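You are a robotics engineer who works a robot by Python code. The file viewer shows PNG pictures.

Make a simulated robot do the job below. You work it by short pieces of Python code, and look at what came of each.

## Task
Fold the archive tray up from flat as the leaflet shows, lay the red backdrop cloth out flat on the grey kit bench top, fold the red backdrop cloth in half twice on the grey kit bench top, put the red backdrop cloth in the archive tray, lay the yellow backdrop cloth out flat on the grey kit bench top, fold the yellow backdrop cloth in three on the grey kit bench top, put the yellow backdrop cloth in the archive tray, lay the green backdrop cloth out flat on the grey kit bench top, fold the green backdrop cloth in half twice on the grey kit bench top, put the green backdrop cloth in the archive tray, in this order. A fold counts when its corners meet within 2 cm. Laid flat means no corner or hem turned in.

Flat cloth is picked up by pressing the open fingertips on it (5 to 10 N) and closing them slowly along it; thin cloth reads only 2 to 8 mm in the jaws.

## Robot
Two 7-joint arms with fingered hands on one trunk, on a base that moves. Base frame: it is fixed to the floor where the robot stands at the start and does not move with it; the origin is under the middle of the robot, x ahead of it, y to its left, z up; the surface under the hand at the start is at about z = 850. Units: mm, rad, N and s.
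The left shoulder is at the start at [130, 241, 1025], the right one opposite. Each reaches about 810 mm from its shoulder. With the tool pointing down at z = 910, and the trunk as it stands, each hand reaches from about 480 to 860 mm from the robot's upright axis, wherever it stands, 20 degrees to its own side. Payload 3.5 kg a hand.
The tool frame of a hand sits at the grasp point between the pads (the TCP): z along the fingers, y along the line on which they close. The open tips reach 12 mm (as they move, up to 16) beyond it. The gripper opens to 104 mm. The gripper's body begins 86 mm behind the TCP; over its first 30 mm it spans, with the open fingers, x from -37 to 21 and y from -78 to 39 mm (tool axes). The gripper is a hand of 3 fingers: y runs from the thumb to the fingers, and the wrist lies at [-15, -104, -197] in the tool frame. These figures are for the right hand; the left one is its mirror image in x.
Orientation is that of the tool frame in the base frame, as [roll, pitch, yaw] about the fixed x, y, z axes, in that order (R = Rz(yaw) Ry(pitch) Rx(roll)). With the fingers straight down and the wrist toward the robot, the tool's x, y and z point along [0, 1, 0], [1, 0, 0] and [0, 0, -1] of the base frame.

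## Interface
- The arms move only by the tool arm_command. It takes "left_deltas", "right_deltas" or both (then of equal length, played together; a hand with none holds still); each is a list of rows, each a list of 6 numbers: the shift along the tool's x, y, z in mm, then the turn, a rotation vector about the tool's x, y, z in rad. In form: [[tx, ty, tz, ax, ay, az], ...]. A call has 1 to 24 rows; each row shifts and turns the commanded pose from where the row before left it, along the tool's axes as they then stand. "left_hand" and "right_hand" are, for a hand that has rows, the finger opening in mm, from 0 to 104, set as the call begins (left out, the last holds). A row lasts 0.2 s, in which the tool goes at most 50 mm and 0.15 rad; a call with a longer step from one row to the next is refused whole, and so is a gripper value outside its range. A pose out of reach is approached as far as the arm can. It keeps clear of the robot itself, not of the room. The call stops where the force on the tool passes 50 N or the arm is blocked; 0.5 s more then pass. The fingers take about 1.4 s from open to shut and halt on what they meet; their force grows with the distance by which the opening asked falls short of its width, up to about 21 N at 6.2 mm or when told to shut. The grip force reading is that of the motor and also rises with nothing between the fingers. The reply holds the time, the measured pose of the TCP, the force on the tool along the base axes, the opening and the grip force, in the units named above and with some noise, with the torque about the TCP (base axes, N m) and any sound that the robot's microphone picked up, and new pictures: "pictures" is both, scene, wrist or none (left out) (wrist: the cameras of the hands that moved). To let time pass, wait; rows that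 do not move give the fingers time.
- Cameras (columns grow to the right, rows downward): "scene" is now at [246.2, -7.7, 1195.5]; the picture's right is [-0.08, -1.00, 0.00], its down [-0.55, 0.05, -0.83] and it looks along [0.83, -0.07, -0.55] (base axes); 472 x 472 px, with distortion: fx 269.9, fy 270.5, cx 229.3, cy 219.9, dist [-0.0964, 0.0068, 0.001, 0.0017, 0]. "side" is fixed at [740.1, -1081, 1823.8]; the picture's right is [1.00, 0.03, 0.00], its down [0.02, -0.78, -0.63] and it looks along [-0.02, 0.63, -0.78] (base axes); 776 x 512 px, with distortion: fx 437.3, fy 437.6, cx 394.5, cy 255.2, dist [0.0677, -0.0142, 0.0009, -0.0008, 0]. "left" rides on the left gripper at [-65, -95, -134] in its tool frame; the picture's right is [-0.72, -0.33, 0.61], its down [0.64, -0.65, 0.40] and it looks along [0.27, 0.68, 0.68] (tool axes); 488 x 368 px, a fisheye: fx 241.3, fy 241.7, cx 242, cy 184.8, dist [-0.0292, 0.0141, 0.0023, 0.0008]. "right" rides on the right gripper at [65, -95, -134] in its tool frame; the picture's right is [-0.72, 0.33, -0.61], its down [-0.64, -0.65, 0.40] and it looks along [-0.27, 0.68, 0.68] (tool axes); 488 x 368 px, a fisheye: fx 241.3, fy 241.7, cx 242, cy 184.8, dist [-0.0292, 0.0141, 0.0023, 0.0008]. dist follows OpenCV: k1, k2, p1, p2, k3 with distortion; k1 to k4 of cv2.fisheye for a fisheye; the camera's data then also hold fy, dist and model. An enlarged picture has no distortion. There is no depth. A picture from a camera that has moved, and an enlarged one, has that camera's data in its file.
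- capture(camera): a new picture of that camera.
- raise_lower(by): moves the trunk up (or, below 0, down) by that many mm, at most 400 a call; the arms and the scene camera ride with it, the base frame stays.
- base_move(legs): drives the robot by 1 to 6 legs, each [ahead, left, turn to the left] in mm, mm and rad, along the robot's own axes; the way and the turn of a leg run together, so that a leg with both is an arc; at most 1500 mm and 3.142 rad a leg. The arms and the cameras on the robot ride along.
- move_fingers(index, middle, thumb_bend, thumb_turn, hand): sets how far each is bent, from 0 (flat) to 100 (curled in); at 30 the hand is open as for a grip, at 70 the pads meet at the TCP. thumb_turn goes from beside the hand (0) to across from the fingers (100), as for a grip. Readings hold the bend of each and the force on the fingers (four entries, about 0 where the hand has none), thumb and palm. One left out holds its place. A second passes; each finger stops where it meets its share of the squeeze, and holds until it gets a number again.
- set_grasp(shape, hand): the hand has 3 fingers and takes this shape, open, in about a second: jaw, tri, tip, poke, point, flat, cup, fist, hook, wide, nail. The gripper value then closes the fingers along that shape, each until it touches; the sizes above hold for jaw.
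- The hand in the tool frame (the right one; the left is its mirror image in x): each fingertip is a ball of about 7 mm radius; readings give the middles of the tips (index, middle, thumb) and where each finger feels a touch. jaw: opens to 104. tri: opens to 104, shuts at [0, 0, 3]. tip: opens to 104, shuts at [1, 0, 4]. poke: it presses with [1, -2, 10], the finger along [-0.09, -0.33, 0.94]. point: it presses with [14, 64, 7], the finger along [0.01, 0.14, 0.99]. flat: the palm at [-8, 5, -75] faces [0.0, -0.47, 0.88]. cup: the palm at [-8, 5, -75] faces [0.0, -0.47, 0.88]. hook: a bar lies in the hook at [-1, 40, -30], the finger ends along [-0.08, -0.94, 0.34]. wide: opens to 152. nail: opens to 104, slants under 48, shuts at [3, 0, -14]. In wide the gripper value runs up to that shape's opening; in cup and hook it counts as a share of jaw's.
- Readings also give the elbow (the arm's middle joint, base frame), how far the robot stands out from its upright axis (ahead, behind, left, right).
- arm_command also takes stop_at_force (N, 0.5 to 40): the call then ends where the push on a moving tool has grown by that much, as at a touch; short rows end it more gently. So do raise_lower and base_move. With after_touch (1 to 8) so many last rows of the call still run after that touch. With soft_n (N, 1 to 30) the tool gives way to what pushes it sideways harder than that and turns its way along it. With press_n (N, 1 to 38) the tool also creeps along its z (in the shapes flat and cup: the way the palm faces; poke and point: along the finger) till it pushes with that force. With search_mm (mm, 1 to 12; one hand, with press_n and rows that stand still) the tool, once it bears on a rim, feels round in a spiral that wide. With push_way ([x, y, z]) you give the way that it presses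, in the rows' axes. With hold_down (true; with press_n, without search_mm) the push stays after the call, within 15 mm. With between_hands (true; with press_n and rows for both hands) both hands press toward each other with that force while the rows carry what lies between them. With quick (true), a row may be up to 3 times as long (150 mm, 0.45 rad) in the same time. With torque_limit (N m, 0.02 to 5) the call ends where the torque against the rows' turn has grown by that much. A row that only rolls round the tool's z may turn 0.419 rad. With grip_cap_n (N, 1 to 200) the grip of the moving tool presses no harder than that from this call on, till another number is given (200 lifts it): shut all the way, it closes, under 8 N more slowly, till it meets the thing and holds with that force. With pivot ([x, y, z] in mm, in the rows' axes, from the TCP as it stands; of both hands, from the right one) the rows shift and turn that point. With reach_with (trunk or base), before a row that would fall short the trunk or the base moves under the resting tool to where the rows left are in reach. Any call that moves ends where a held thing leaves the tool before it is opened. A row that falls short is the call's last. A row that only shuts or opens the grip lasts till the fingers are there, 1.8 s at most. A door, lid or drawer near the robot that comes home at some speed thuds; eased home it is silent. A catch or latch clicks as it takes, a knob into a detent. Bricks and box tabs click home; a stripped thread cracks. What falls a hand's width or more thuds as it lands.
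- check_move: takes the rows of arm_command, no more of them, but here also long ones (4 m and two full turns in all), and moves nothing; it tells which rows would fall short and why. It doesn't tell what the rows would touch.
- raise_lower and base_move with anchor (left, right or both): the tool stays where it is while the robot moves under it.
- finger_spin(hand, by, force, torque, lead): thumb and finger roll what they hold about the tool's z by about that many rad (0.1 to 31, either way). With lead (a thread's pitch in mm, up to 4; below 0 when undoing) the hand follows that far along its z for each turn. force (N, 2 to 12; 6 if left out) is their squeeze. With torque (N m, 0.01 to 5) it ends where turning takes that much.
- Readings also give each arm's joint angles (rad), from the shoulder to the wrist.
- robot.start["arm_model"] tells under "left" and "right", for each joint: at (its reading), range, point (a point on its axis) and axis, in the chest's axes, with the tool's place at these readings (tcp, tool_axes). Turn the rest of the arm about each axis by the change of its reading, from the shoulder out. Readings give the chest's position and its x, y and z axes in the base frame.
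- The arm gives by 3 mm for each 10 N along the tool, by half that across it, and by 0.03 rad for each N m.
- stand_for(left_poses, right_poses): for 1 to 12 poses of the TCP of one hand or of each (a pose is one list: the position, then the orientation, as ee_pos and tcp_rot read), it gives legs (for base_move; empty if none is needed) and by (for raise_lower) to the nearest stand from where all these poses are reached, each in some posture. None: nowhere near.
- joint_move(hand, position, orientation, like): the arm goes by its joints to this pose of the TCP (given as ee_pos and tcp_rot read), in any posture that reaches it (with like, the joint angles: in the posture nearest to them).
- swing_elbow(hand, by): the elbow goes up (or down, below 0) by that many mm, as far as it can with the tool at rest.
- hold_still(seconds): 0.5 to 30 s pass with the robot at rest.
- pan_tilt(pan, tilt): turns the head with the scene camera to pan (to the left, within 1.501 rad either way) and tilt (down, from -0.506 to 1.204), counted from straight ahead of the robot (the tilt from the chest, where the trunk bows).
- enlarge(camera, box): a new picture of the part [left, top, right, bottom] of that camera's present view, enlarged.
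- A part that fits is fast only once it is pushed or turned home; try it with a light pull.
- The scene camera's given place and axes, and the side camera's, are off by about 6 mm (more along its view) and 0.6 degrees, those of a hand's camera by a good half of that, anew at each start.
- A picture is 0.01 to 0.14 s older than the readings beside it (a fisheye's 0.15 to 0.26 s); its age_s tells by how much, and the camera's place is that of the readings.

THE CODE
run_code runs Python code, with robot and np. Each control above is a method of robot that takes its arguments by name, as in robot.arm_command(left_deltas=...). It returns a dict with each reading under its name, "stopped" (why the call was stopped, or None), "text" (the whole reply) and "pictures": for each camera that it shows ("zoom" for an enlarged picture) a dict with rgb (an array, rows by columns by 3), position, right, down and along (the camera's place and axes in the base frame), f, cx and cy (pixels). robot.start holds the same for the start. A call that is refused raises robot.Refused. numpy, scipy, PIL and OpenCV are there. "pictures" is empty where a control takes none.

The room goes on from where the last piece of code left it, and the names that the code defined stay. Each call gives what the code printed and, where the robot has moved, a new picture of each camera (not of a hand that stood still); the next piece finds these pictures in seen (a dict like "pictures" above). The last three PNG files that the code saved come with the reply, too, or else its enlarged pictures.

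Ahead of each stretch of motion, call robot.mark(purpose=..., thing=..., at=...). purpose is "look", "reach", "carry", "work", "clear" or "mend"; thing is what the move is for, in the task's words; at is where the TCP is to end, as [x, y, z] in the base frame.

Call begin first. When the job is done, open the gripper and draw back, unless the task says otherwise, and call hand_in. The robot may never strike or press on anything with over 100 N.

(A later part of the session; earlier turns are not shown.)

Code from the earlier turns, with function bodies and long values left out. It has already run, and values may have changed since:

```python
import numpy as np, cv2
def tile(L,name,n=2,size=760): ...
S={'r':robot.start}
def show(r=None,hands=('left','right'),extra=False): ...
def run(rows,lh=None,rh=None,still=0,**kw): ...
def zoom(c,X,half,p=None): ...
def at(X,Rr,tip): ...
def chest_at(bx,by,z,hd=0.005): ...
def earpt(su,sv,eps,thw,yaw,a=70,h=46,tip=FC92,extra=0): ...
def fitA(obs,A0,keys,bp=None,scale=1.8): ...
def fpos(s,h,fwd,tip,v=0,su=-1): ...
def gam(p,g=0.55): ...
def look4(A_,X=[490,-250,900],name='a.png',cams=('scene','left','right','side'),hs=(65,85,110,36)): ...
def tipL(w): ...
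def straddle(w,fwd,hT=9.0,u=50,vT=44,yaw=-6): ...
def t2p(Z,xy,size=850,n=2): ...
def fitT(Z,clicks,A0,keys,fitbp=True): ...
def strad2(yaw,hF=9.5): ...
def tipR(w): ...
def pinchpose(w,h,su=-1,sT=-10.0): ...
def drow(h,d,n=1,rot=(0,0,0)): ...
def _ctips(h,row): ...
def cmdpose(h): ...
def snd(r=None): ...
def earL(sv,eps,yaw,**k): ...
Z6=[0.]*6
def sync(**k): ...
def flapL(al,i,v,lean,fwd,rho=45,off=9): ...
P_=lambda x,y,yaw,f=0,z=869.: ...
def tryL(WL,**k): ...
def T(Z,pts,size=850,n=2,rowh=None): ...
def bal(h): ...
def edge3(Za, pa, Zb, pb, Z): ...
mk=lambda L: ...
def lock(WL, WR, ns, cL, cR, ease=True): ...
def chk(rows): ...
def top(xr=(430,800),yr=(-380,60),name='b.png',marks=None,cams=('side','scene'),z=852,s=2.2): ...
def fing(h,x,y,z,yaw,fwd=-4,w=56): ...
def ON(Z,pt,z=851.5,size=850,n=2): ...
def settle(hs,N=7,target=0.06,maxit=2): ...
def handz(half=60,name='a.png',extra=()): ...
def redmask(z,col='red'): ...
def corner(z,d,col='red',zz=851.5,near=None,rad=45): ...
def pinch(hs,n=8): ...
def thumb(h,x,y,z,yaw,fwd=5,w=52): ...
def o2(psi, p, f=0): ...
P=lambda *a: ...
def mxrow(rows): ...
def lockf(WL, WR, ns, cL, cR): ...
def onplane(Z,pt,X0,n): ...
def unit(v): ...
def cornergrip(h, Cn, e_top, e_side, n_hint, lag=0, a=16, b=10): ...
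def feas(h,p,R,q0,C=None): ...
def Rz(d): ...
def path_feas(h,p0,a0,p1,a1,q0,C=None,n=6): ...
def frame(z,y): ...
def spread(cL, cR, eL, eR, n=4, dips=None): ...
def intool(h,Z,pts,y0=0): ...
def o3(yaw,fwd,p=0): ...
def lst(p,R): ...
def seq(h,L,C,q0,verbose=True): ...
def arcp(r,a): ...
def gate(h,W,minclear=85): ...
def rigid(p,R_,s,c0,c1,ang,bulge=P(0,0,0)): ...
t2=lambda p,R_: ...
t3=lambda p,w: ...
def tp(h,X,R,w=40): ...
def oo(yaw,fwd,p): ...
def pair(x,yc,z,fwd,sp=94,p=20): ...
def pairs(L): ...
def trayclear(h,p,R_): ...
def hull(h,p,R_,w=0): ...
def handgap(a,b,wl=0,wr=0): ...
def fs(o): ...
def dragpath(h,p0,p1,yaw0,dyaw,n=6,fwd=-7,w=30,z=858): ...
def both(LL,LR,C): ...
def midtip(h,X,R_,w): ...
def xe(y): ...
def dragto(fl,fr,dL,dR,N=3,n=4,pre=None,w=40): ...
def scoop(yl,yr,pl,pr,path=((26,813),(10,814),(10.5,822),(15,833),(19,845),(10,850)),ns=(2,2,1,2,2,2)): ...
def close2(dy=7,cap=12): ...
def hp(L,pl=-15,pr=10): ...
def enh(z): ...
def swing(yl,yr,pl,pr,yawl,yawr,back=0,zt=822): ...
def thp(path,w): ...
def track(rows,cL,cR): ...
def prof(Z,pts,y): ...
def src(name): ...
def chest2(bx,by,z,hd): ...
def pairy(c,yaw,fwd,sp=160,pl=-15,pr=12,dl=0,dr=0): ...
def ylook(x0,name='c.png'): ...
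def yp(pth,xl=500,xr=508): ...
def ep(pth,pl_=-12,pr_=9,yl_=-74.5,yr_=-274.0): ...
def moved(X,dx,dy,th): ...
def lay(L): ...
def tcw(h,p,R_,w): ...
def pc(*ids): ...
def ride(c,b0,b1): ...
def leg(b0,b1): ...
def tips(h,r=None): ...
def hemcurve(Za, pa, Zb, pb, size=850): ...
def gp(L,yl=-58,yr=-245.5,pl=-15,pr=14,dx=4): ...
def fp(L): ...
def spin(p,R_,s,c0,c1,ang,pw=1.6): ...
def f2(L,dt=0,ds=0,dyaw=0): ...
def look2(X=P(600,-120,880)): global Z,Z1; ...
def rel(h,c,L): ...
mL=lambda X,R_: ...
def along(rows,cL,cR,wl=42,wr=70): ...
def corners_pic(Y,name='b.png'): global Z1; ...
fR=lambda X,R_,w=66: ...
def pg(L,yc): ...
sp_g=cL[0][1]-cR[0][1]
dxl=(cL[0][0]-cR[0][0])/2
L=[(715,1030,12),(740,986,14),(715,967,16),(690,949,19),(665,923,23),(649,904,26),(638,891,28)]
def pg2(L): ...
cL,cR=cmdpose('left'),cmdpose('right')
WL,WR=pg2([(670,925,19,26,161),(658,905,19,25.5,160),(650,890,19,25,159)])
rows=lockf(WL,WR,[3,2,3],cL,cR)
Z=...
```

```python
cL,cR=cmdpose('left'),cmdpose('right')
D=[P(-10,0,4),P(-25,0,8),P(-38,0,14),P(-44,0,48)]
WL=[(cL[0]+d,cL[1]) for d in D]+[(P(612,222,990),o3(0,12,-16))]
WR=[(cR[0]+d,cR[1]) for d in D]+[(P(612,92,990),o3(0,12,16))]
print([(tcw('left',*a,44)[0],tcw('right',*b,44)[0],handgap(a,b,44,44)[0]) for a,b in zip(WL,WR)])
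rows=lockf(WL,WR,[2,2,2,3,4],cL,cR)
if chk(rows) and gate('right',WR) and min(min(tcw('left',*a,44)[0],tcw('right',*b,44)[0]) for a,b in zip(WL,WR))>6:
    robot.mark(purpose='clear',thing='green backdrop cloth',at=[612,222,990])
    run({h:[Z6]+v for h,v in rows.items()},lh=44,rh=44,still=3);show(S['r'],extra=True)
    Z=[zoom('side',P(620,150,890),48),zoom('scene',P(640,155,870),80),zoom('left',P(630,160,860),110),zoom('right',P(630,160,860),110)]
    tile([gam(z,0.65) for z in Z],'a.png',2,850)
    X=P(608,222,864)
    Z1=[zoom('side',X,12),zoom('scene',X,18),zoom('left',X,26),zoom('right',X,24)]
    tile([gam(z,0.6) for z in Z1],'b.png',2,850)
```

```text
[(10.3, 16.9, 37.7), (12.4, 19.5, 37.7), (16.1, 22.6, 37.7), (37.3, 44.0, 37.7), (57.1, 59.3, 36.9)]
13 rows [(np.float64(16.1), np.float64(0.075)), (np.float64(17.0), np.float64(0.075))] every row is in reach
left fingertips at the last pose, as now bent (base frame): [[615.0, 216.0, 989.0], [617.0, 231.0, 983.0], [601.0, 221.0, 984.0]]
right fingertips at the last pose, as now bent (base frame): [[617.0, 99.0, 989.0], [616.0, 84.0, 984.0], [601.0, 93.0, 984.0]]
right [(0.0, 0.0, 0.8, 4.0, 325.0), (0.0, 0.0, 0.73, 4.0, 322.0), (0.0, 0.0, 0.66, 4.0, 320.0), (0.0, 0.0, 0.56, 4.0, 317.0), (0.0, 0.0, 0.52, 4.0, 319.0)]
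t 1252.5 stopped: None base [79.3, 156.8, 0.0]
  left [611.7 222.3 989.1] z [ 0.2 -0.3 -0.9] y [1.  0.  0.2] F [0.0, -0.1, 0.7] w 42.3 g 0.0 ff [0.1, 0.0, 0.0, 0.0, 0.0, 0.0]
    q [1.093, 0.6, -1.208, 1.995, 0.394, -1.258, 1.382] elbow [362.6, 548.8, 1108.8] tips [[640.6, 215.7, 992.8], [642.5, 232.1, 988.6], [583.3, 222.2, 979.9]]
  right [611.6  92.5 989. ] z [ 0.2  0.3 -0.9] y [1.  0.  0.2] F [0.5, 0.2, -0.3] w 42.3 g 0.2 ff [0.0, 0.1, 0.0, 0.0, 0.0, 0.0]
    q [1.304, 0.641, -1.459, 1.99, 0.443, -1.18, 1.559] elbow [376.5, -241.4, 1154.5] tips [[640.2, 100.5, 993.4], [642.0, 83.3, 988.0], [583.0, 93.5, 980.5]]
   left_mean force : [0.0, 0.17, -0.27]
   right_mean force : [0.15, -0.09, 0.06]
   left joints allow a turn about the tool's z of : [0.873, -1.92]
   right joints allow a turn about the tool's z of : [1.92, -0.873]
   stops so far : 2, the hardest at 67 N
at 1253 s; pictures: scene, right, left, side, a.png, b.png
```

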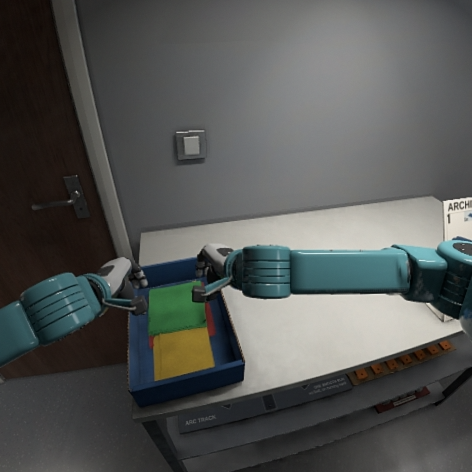

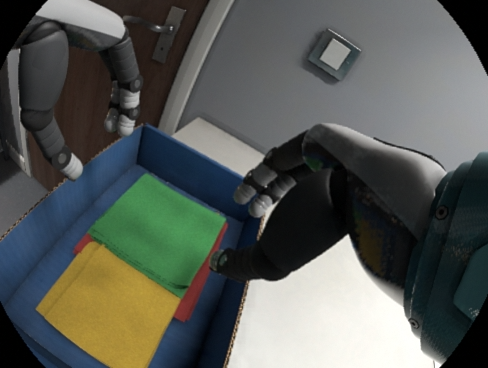

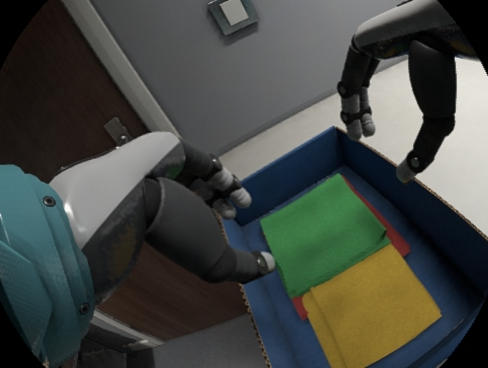

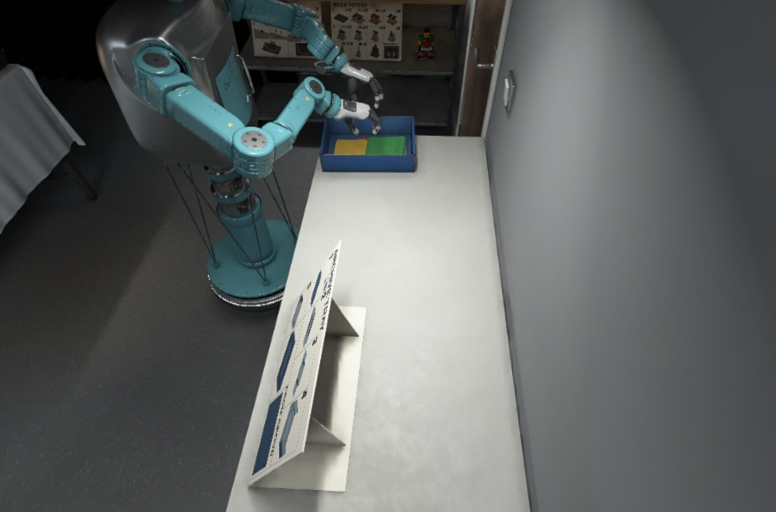

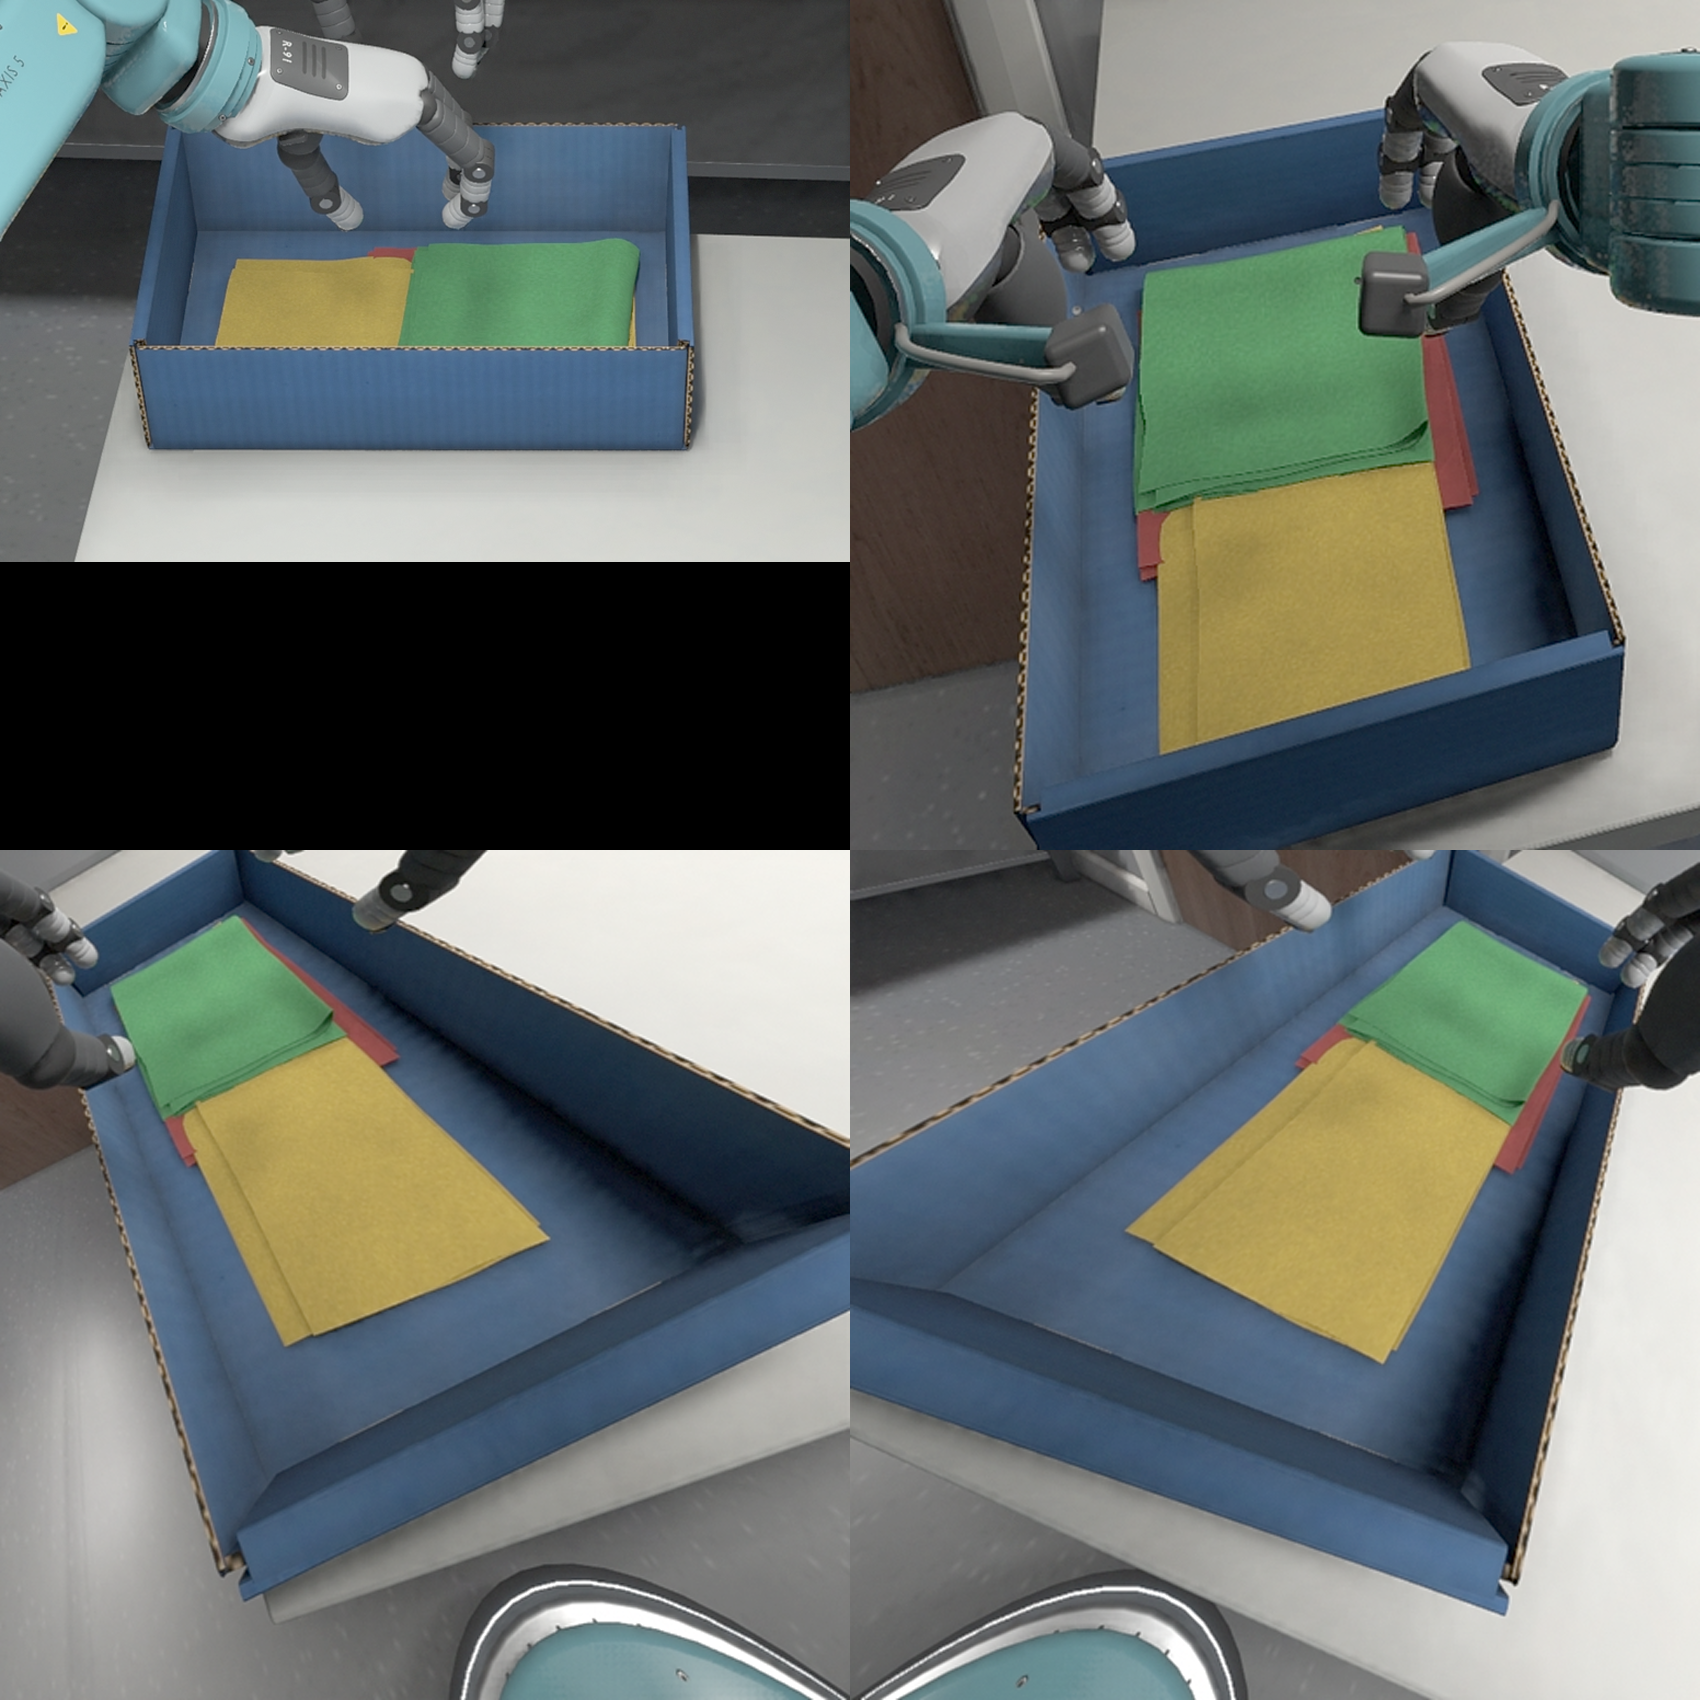

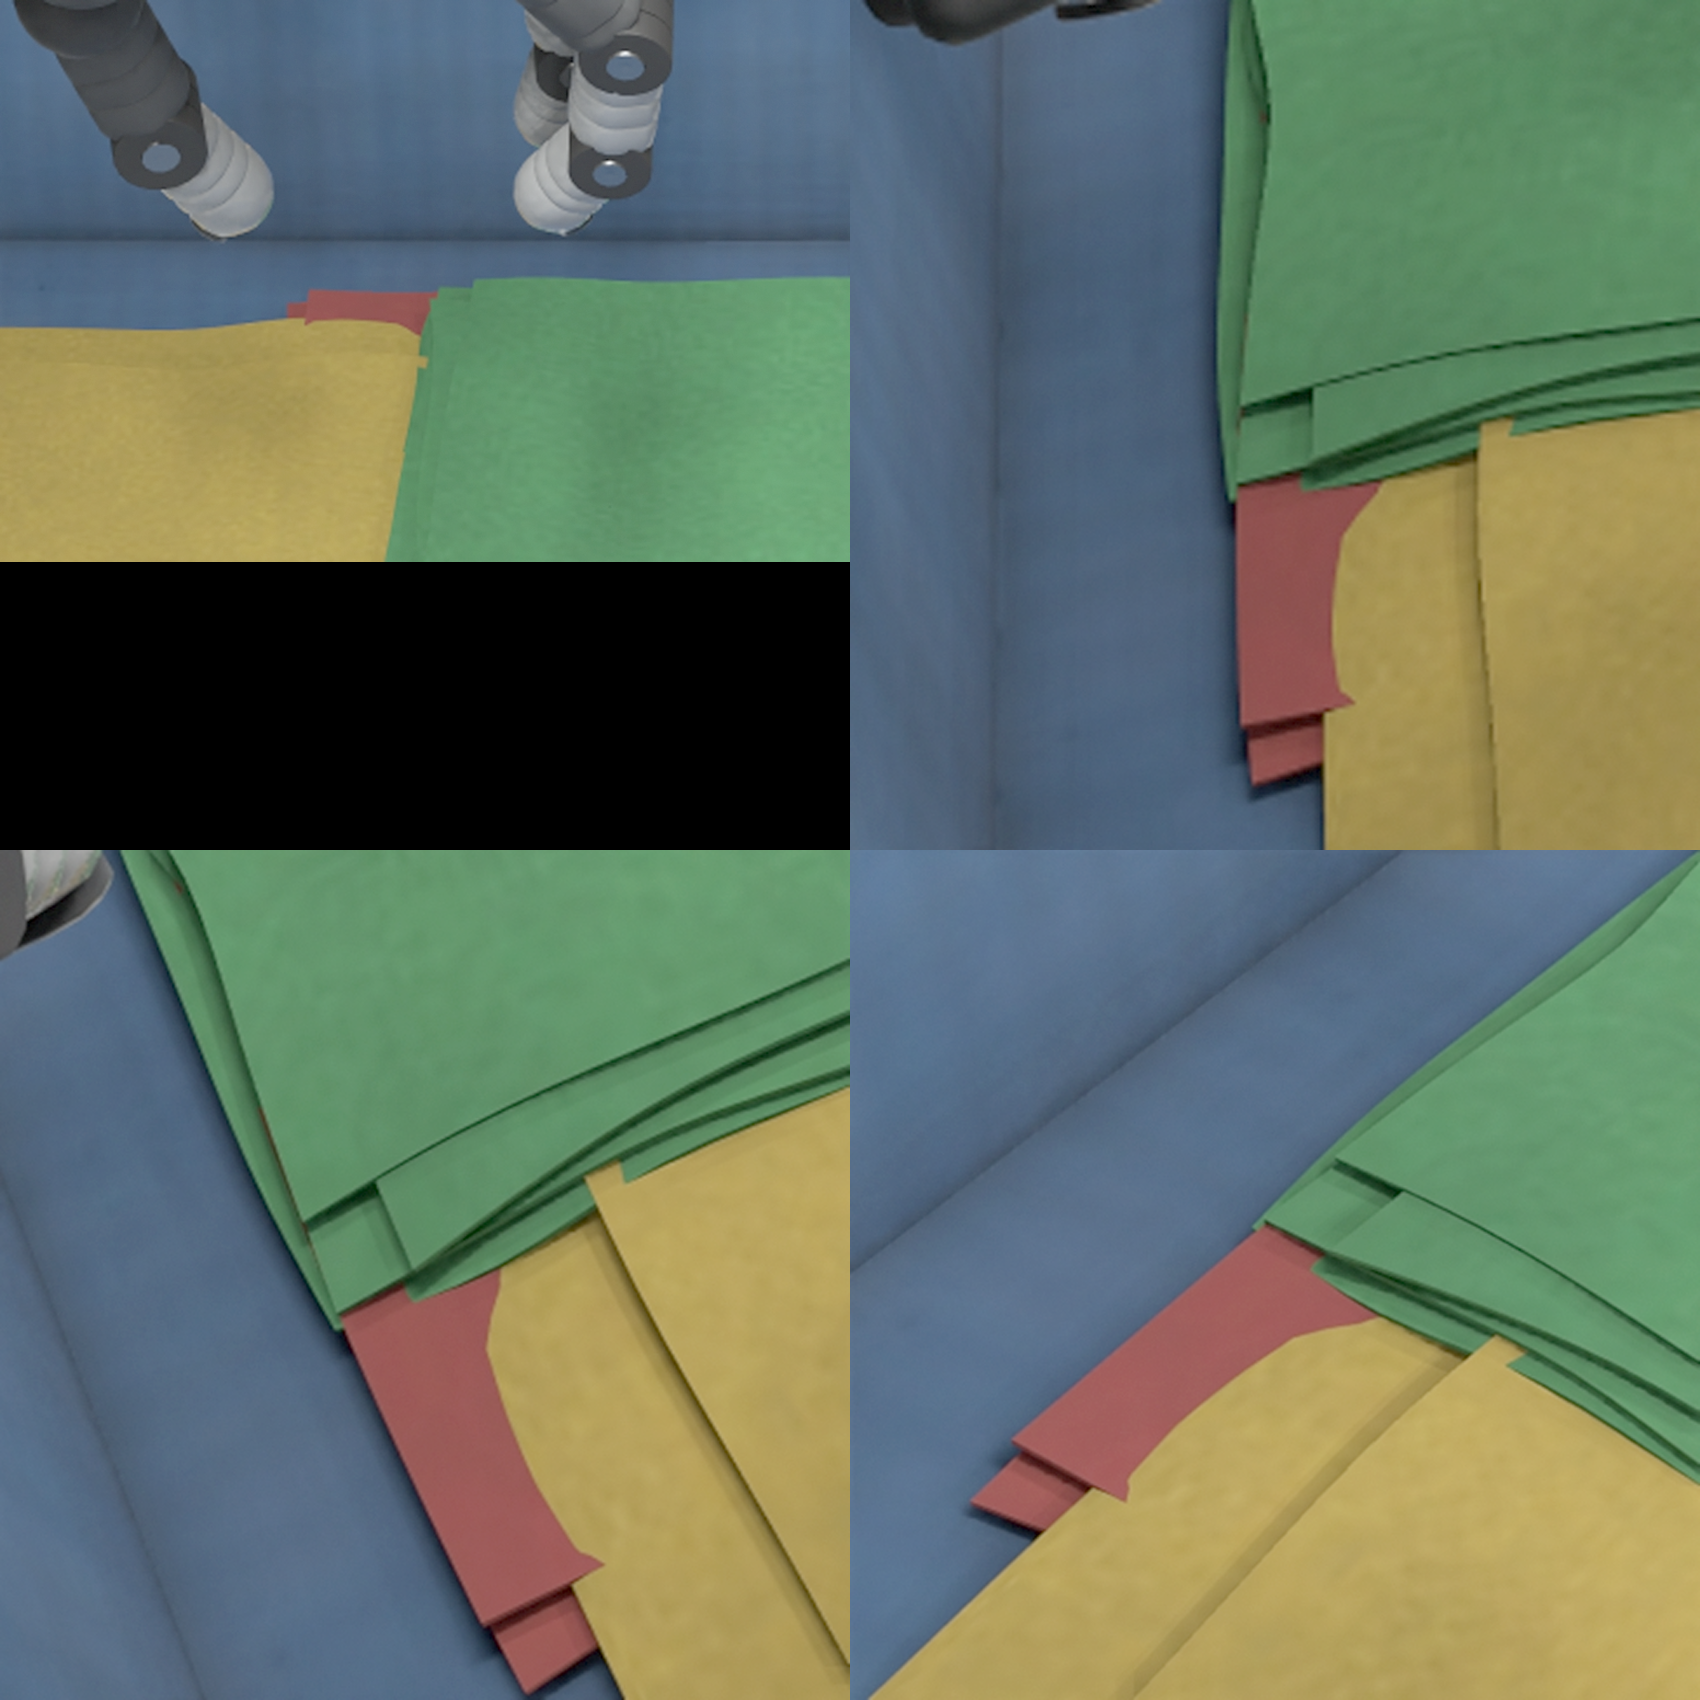

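```python
import inspect
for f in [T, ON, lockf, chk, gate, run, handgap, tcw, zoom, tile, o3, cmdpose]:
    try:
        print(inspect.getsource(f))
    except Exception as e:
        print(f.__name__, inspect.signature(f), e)
print(cmdpose('left')); print(cmdpose('right'))
```

```text
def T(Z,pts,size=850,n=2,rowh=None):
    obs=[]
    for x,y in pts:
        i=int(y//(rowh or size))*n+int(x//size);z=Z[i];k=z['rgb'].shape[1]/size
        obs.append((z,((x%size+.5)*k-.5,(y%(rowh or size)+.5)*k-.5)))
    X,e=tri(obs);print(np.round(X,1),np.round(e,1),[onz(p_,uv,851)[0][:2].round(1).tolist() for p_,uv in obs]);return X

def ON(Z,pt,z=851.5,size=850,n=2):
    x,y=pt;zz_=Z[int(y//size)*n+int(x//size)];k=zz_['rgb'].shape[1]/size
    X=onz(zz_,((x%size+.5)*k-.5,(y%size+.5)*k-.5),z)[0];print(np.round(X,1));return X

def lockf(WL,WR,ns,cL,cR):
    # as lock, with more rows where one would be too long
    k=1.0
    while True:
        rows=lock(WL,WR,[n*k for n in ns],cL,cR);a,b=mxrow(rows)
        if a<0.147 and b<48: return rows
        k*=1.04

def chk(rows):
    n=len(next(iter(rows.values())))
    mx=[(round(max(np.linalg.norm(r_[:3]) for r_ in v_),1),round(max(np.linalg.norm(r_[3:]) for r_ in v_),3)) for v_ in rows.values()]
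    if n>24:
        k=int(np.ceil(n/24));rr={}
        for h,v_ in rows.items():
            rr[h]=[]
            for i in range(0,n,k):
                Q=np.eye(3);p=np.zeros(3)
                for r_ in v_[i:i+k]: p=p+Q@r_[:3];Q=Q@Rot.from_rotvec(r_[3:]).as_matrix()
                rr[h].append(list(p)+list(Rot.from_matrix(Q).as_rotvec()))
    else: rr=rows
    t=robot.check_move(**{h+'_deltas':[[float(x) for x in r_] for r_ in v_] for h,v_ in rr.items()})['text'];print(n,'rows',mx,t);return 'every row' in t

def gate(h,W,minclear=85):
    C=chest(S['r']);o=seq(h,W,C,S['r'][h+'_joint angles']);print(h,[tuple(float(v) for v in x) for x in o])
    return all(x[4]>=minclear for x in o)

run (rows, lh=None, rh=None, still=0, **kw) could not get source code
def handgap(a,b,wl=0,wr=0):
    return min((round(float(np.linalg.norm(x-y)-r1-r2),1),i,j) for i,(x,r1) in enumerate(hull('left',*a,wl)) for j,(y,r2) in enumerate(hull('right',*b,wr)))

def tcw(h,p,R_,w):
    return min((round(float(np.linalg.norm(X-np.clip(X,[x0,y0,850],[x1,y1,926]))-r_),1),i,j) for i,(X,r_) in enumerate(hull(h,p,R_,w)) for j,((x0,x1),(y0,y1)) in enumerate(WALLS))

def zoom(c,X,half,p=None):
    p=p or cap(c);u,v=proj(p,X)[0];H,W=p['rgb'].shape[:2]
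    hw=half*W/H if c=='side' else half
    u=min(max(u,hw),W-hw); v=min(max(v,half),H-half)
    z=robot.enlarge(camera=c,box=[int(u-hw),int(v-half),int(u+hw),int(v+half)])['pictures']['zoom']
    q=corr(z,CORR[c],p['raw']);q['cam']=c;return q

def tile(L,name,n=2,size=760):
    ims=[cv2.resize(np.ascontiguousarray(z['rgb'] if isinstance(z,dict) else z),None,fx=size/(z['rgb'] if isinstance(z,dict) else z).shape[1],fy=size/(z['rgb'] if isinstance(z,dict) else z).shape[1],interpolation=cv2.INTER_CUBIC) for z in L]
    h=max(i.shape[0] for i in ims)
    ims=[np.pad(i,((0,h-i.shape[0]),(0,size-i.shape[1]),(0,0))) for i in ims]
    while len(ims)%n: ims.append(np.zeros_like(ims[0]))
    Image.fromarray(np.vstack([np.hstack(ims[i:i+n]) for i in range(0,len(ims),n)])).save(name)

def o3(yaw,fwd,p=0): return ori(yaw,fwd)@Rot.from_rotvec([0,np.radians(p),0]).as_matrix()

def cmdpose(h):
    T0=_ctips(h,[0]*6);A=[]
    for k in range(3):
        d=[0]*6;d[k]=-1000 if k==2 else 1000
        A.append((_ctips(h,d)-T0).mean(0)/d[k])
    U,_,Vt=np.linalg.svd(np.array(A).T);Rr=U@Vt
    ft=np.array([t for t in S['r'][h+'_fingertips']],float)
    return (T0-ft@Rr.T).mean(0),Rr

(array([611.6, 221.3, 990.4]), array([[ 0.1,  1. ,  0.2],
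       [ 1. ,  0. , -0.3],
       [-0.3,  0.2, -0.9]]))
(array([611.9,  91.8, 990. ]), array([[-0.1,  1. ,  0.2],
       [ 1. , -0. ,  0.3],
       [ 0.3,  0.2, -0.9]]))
at 1253 s; pictures: scene, side
```

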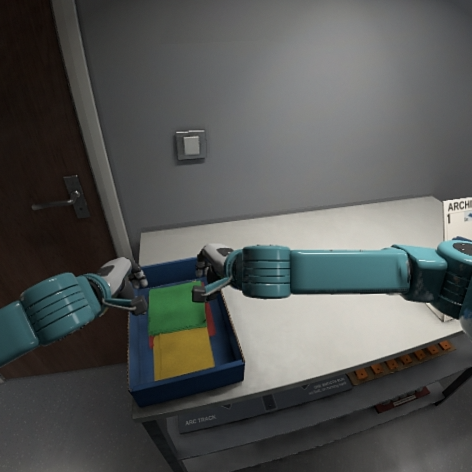

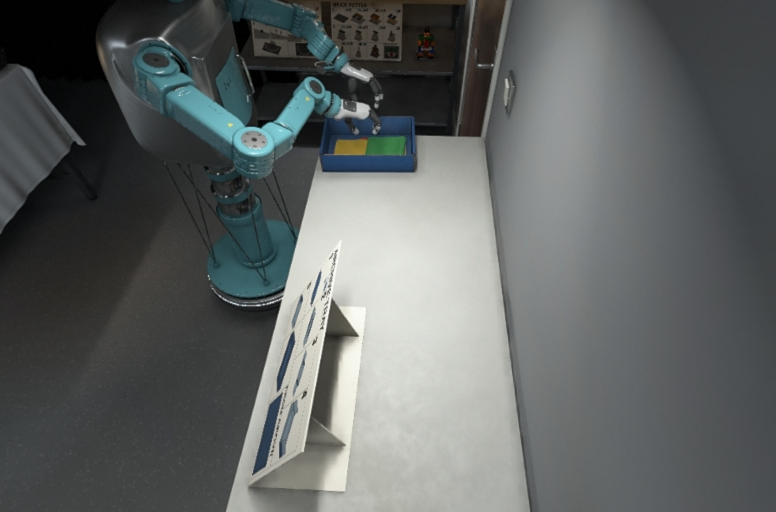

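```python
pts={'top':[(475,280),(1238,407),(303,1220),(1337,1160)],
'ply3':[(1312,458),(413,1270),(1340,1252)],
'ply2':[(440,289),(1238,484),(339,1314),(1265,1220)],
'bottom':[(1230,500),(338,1331),(1253,1228)]}
C={}
for k,v in pts.items():
    print(k); C[k]=T(Z1,v)
ks=list(C)
for i in range(4):
    for j in range(i+1,4):
        print(ks[i],ks[j],round(float(np.linalg.norm(C[ks[i]]-C[ks[j]])),1))
tile(Z1,'a.png',2,850)
```

```text
top
[616.2 229.6 860.3] [0.6 0.8 0.5 1.3] [[614.6, 241.6], [621.9, 230.5], [620.8, 231.2], [622.4, 234.3]]
ply3
[609.2 222.6 859. ] [0.9 0.9 1.2] [[614.0, 223.0], [612.2, 223.9], [614.3, 226.6]]
ply2
[609.  230.4 857.6] [0.7 1.  0.7 1.6] [[607.7, 238.4], [612.9, 230.5], [611.8, 231.8], [613.7, 234.3]]
bottom
[608.7 231.4 856.1] [1.1 0.7 1.4] [[611.2, 231.4], [610.5, 232.5], [612.5, 234.5]]
top ply3 10.0
top ply2 7.8
top bottom 8.8
ply3 ply2 7.8
ply3 bottom 9.2
ply2 bottom 1.9
at 1253 s; pictures: a.png
```

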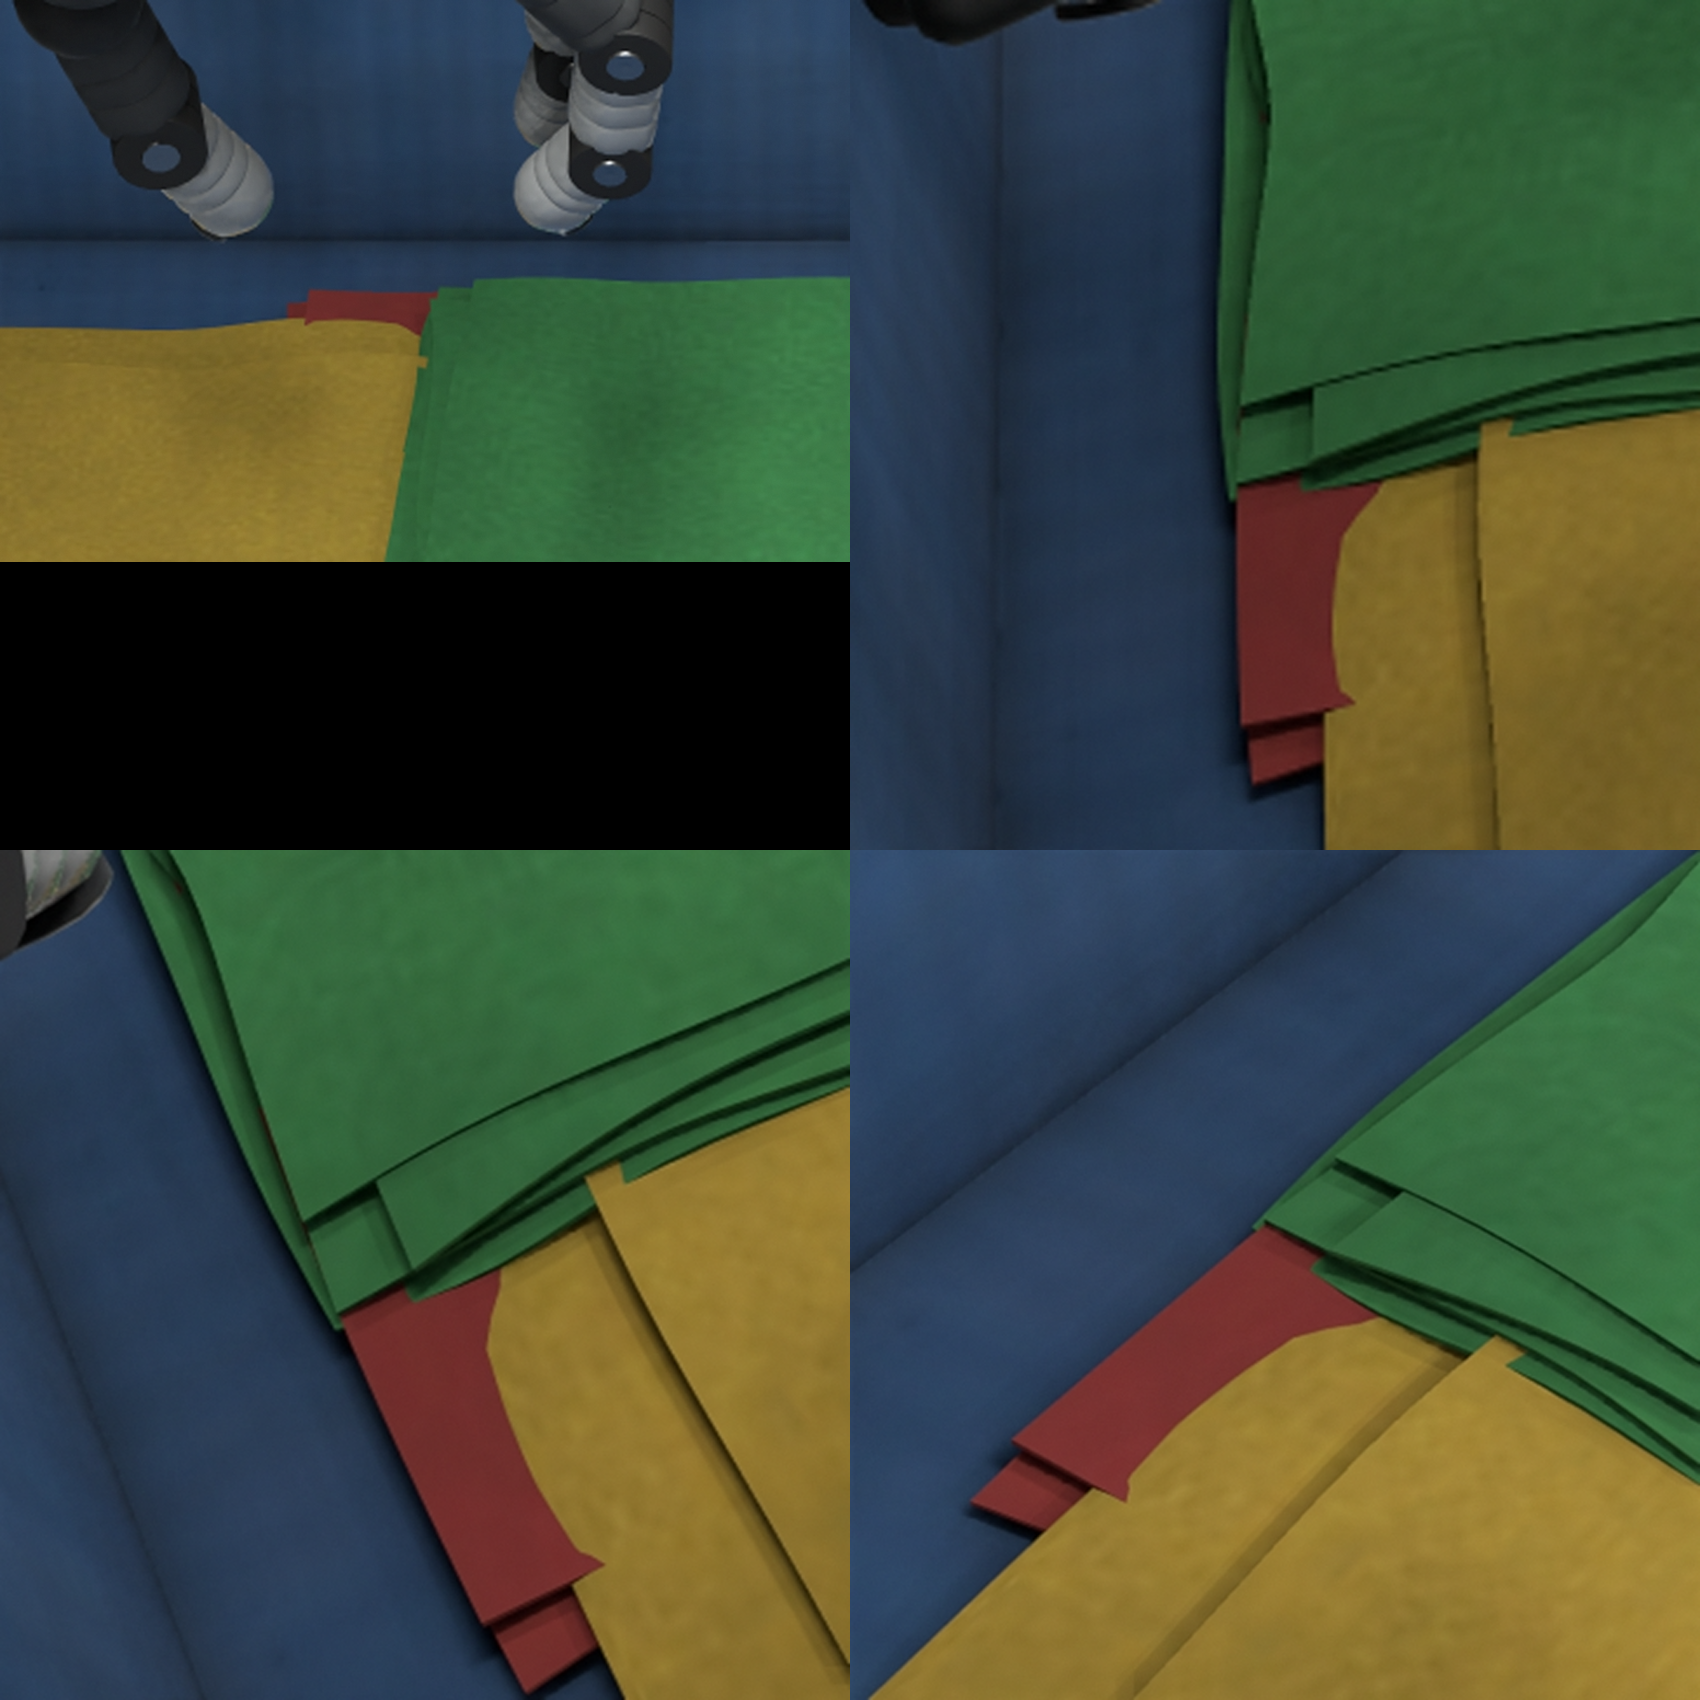

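```python
X=np.array([620,155,865.])
Z2=[zoom('side',X,42),zoom('scene',X,85),zoom('left',X,150),zoom('right',X,150)]
tile(Z2,'a.png',2,850)
cL,cR=cmdpose('left'),cmdpose('right')
WL=[(np.array([590,262,1035.]),o3(2,14,-16)),(np.array([545,335,1075.]),o3(6,18,-16))]
WR=[(np.array([590,52,1035.]),o3(-2,14,16)),(np.array([545,-22,1075.]),o3(-6,18,16))]
rows=lockf(WL,WR,[4,5],cL,cR)
chk(rows)
print(gate('right',WR)); print(gate('left',WL))
for a,b in zip([cL]+WL,[cR]+WR):
    print(handgap(a,b,104,104),tcw('left',*a,104),tcw('right',*b,104))
print(S['r']['text'])
```

```text
9 rows [(np.float64(20.8), np.float64(0.023)), (np.float64(21.1), np.float64(0.023))] every row is in reach
left fingertips at the last pose, as now bent (base frame): [[574.0, 332.0, 1082.0], [574.0, 348.0, 1077.0], [518.0, 332.0, 1063.0]]
right fingertips at the last pose, as now bent (base frame): [[574.0, -18.0, 1083.0], [574.0, -34.0, 1078.0], [518.0, -18.0, 1064.0]]
right [(0.0, 0.0, 0.33, 4.0, 317.0), (0.0, 0.0, 0.05, 4.0, 346.0)]
True
left [(0.0, 0.0, 0.33, 4.0, 737.0), (0.0, 0.0, 0.05, 4.0, 810.0)]
True
(36.5, 15, 15) (52.6, 0, 3) (54.2, 0, 2)
(108.0, 15, 15) (83.7, 0, 3) (83.7, 0, 2)
(235.8, 15, 15) (135.4, 0, 3) (133.2, 0, 2)
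t: 1252.5
left_ee_pos: [611.7, 222.3, 989.1]
left_tcp_rot: [2.921, 0.276, 1.51]
left_contact_force: [0.0, -0.1, 0.7]
left_mean force: [0.0, 0.17, -0.27]
left_wrist_torque: [0.0, -0.01, -0.01]
left_width: 42.3
left_grasp_force: 0.0
left_shape: jaw
left_bend: [53.0, 53.0, 54.0, 100.0]
left_finger forces: [0.1, 0.0, 0.0, 0.0, 0.0, 0.0]
left_fingertips: [[-5.7, 29.0, 4.2], [11.4, 30.0, 4.0], [0.7, -29.7, 2.9]]
left_joint angles: [1.093, 0.6, -1.208, 1.995, 0.394, -1.258, 1.382]
left_elbow: [362.6, 548.8, 1108.8]
right_ee_pos: [611.6, 92.5, 989.0]
right_tcp_rot: [2.925, -0.274, 1.631]
right_contact_force: [0.5, 0.2, -0.3]
right_mean force: [0.15, -0.09, 0.06]
right_wrist_torque: [0.0, 0.02, 0.01]
right_width: 42.3
right_grasp_force: 0.2
right_shape: jaw
right_bend: [53.0, 53.0, 53.0, 100.0]
right_finger forces: [0.0, 0.1, 0.0, 0.0, 0.0, 0.0]
right_fingertips: [[7.2, 28.9, 3.8], [-10.9, 29.5, 4.4], [0.3, -29.7, 2.6]]
right_joint angles: [1.304, 0.641, -1.459, 1.99, 0.443, -1.18, 1.559]
right_elbow: [376.5, -241.4, 1154.5]
left joints allow a turn about the tool's z of: [0.873, -1.92]
right joints allow a turn about the tool's z of: [1.92, -0.873]
trunk travel left (down, up): [-338.0, 416.0]
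robot x, y, heading: [79.3, 156.8, 0.0]
stands out: [589.0, 240.0, 457.0, 460.0]
chest position: [116.2, 158.8, 1244.5]
chest axes: [[0.9951, -0.0012, -0.0985], [0.0012, 1.0, 0.0], [0.0985, -0.0001, 0.9951]]
head pan, tilt: [-0.248, 0.6]
stops so far: 2, the hardest at 67 N
at 1253 s; pictures: scene, side, a.png
```

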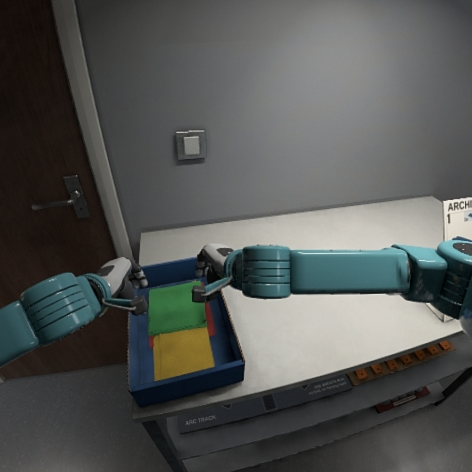

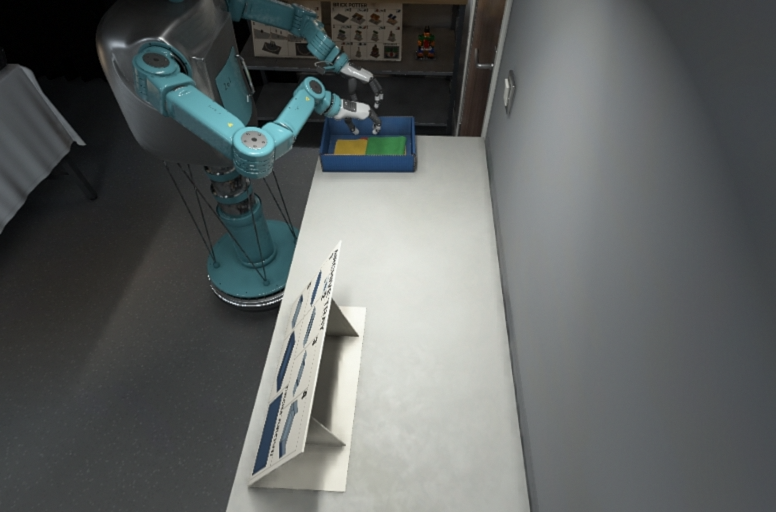

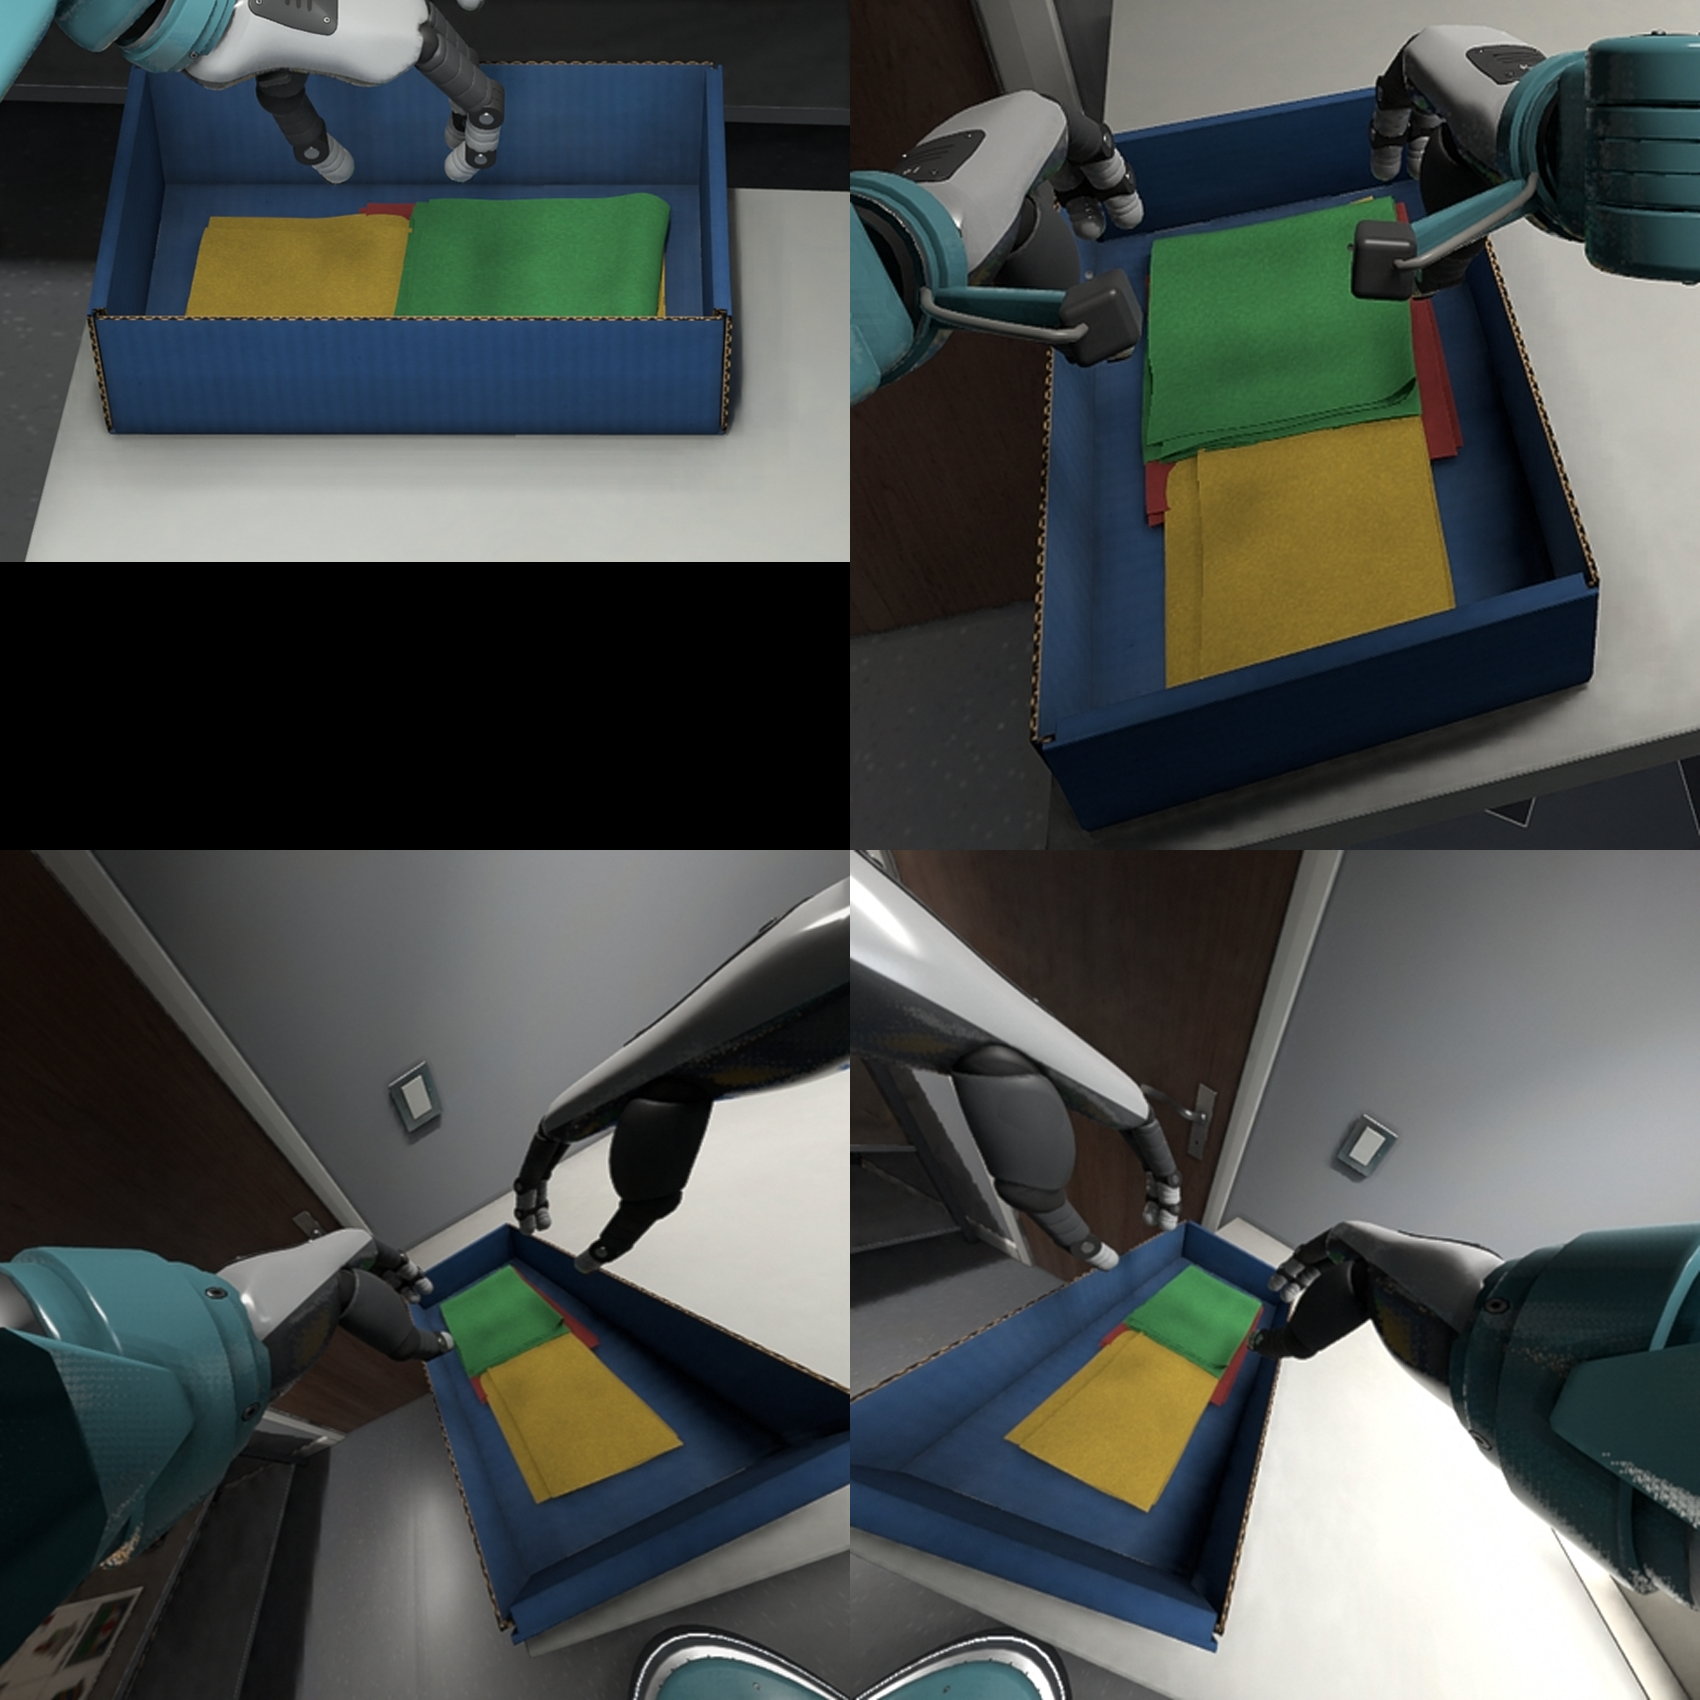

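```python
X=np.array([612,105,862.])
Z3=[zoom('scene',X,20),zoom('left',X,22),zoom('right',X,22),zoom('scene',np.array([735,165,862.]),38)]
tile(Z3,'a.png',2,850)
```

```text
at 1253 s; pictures: a.png
```

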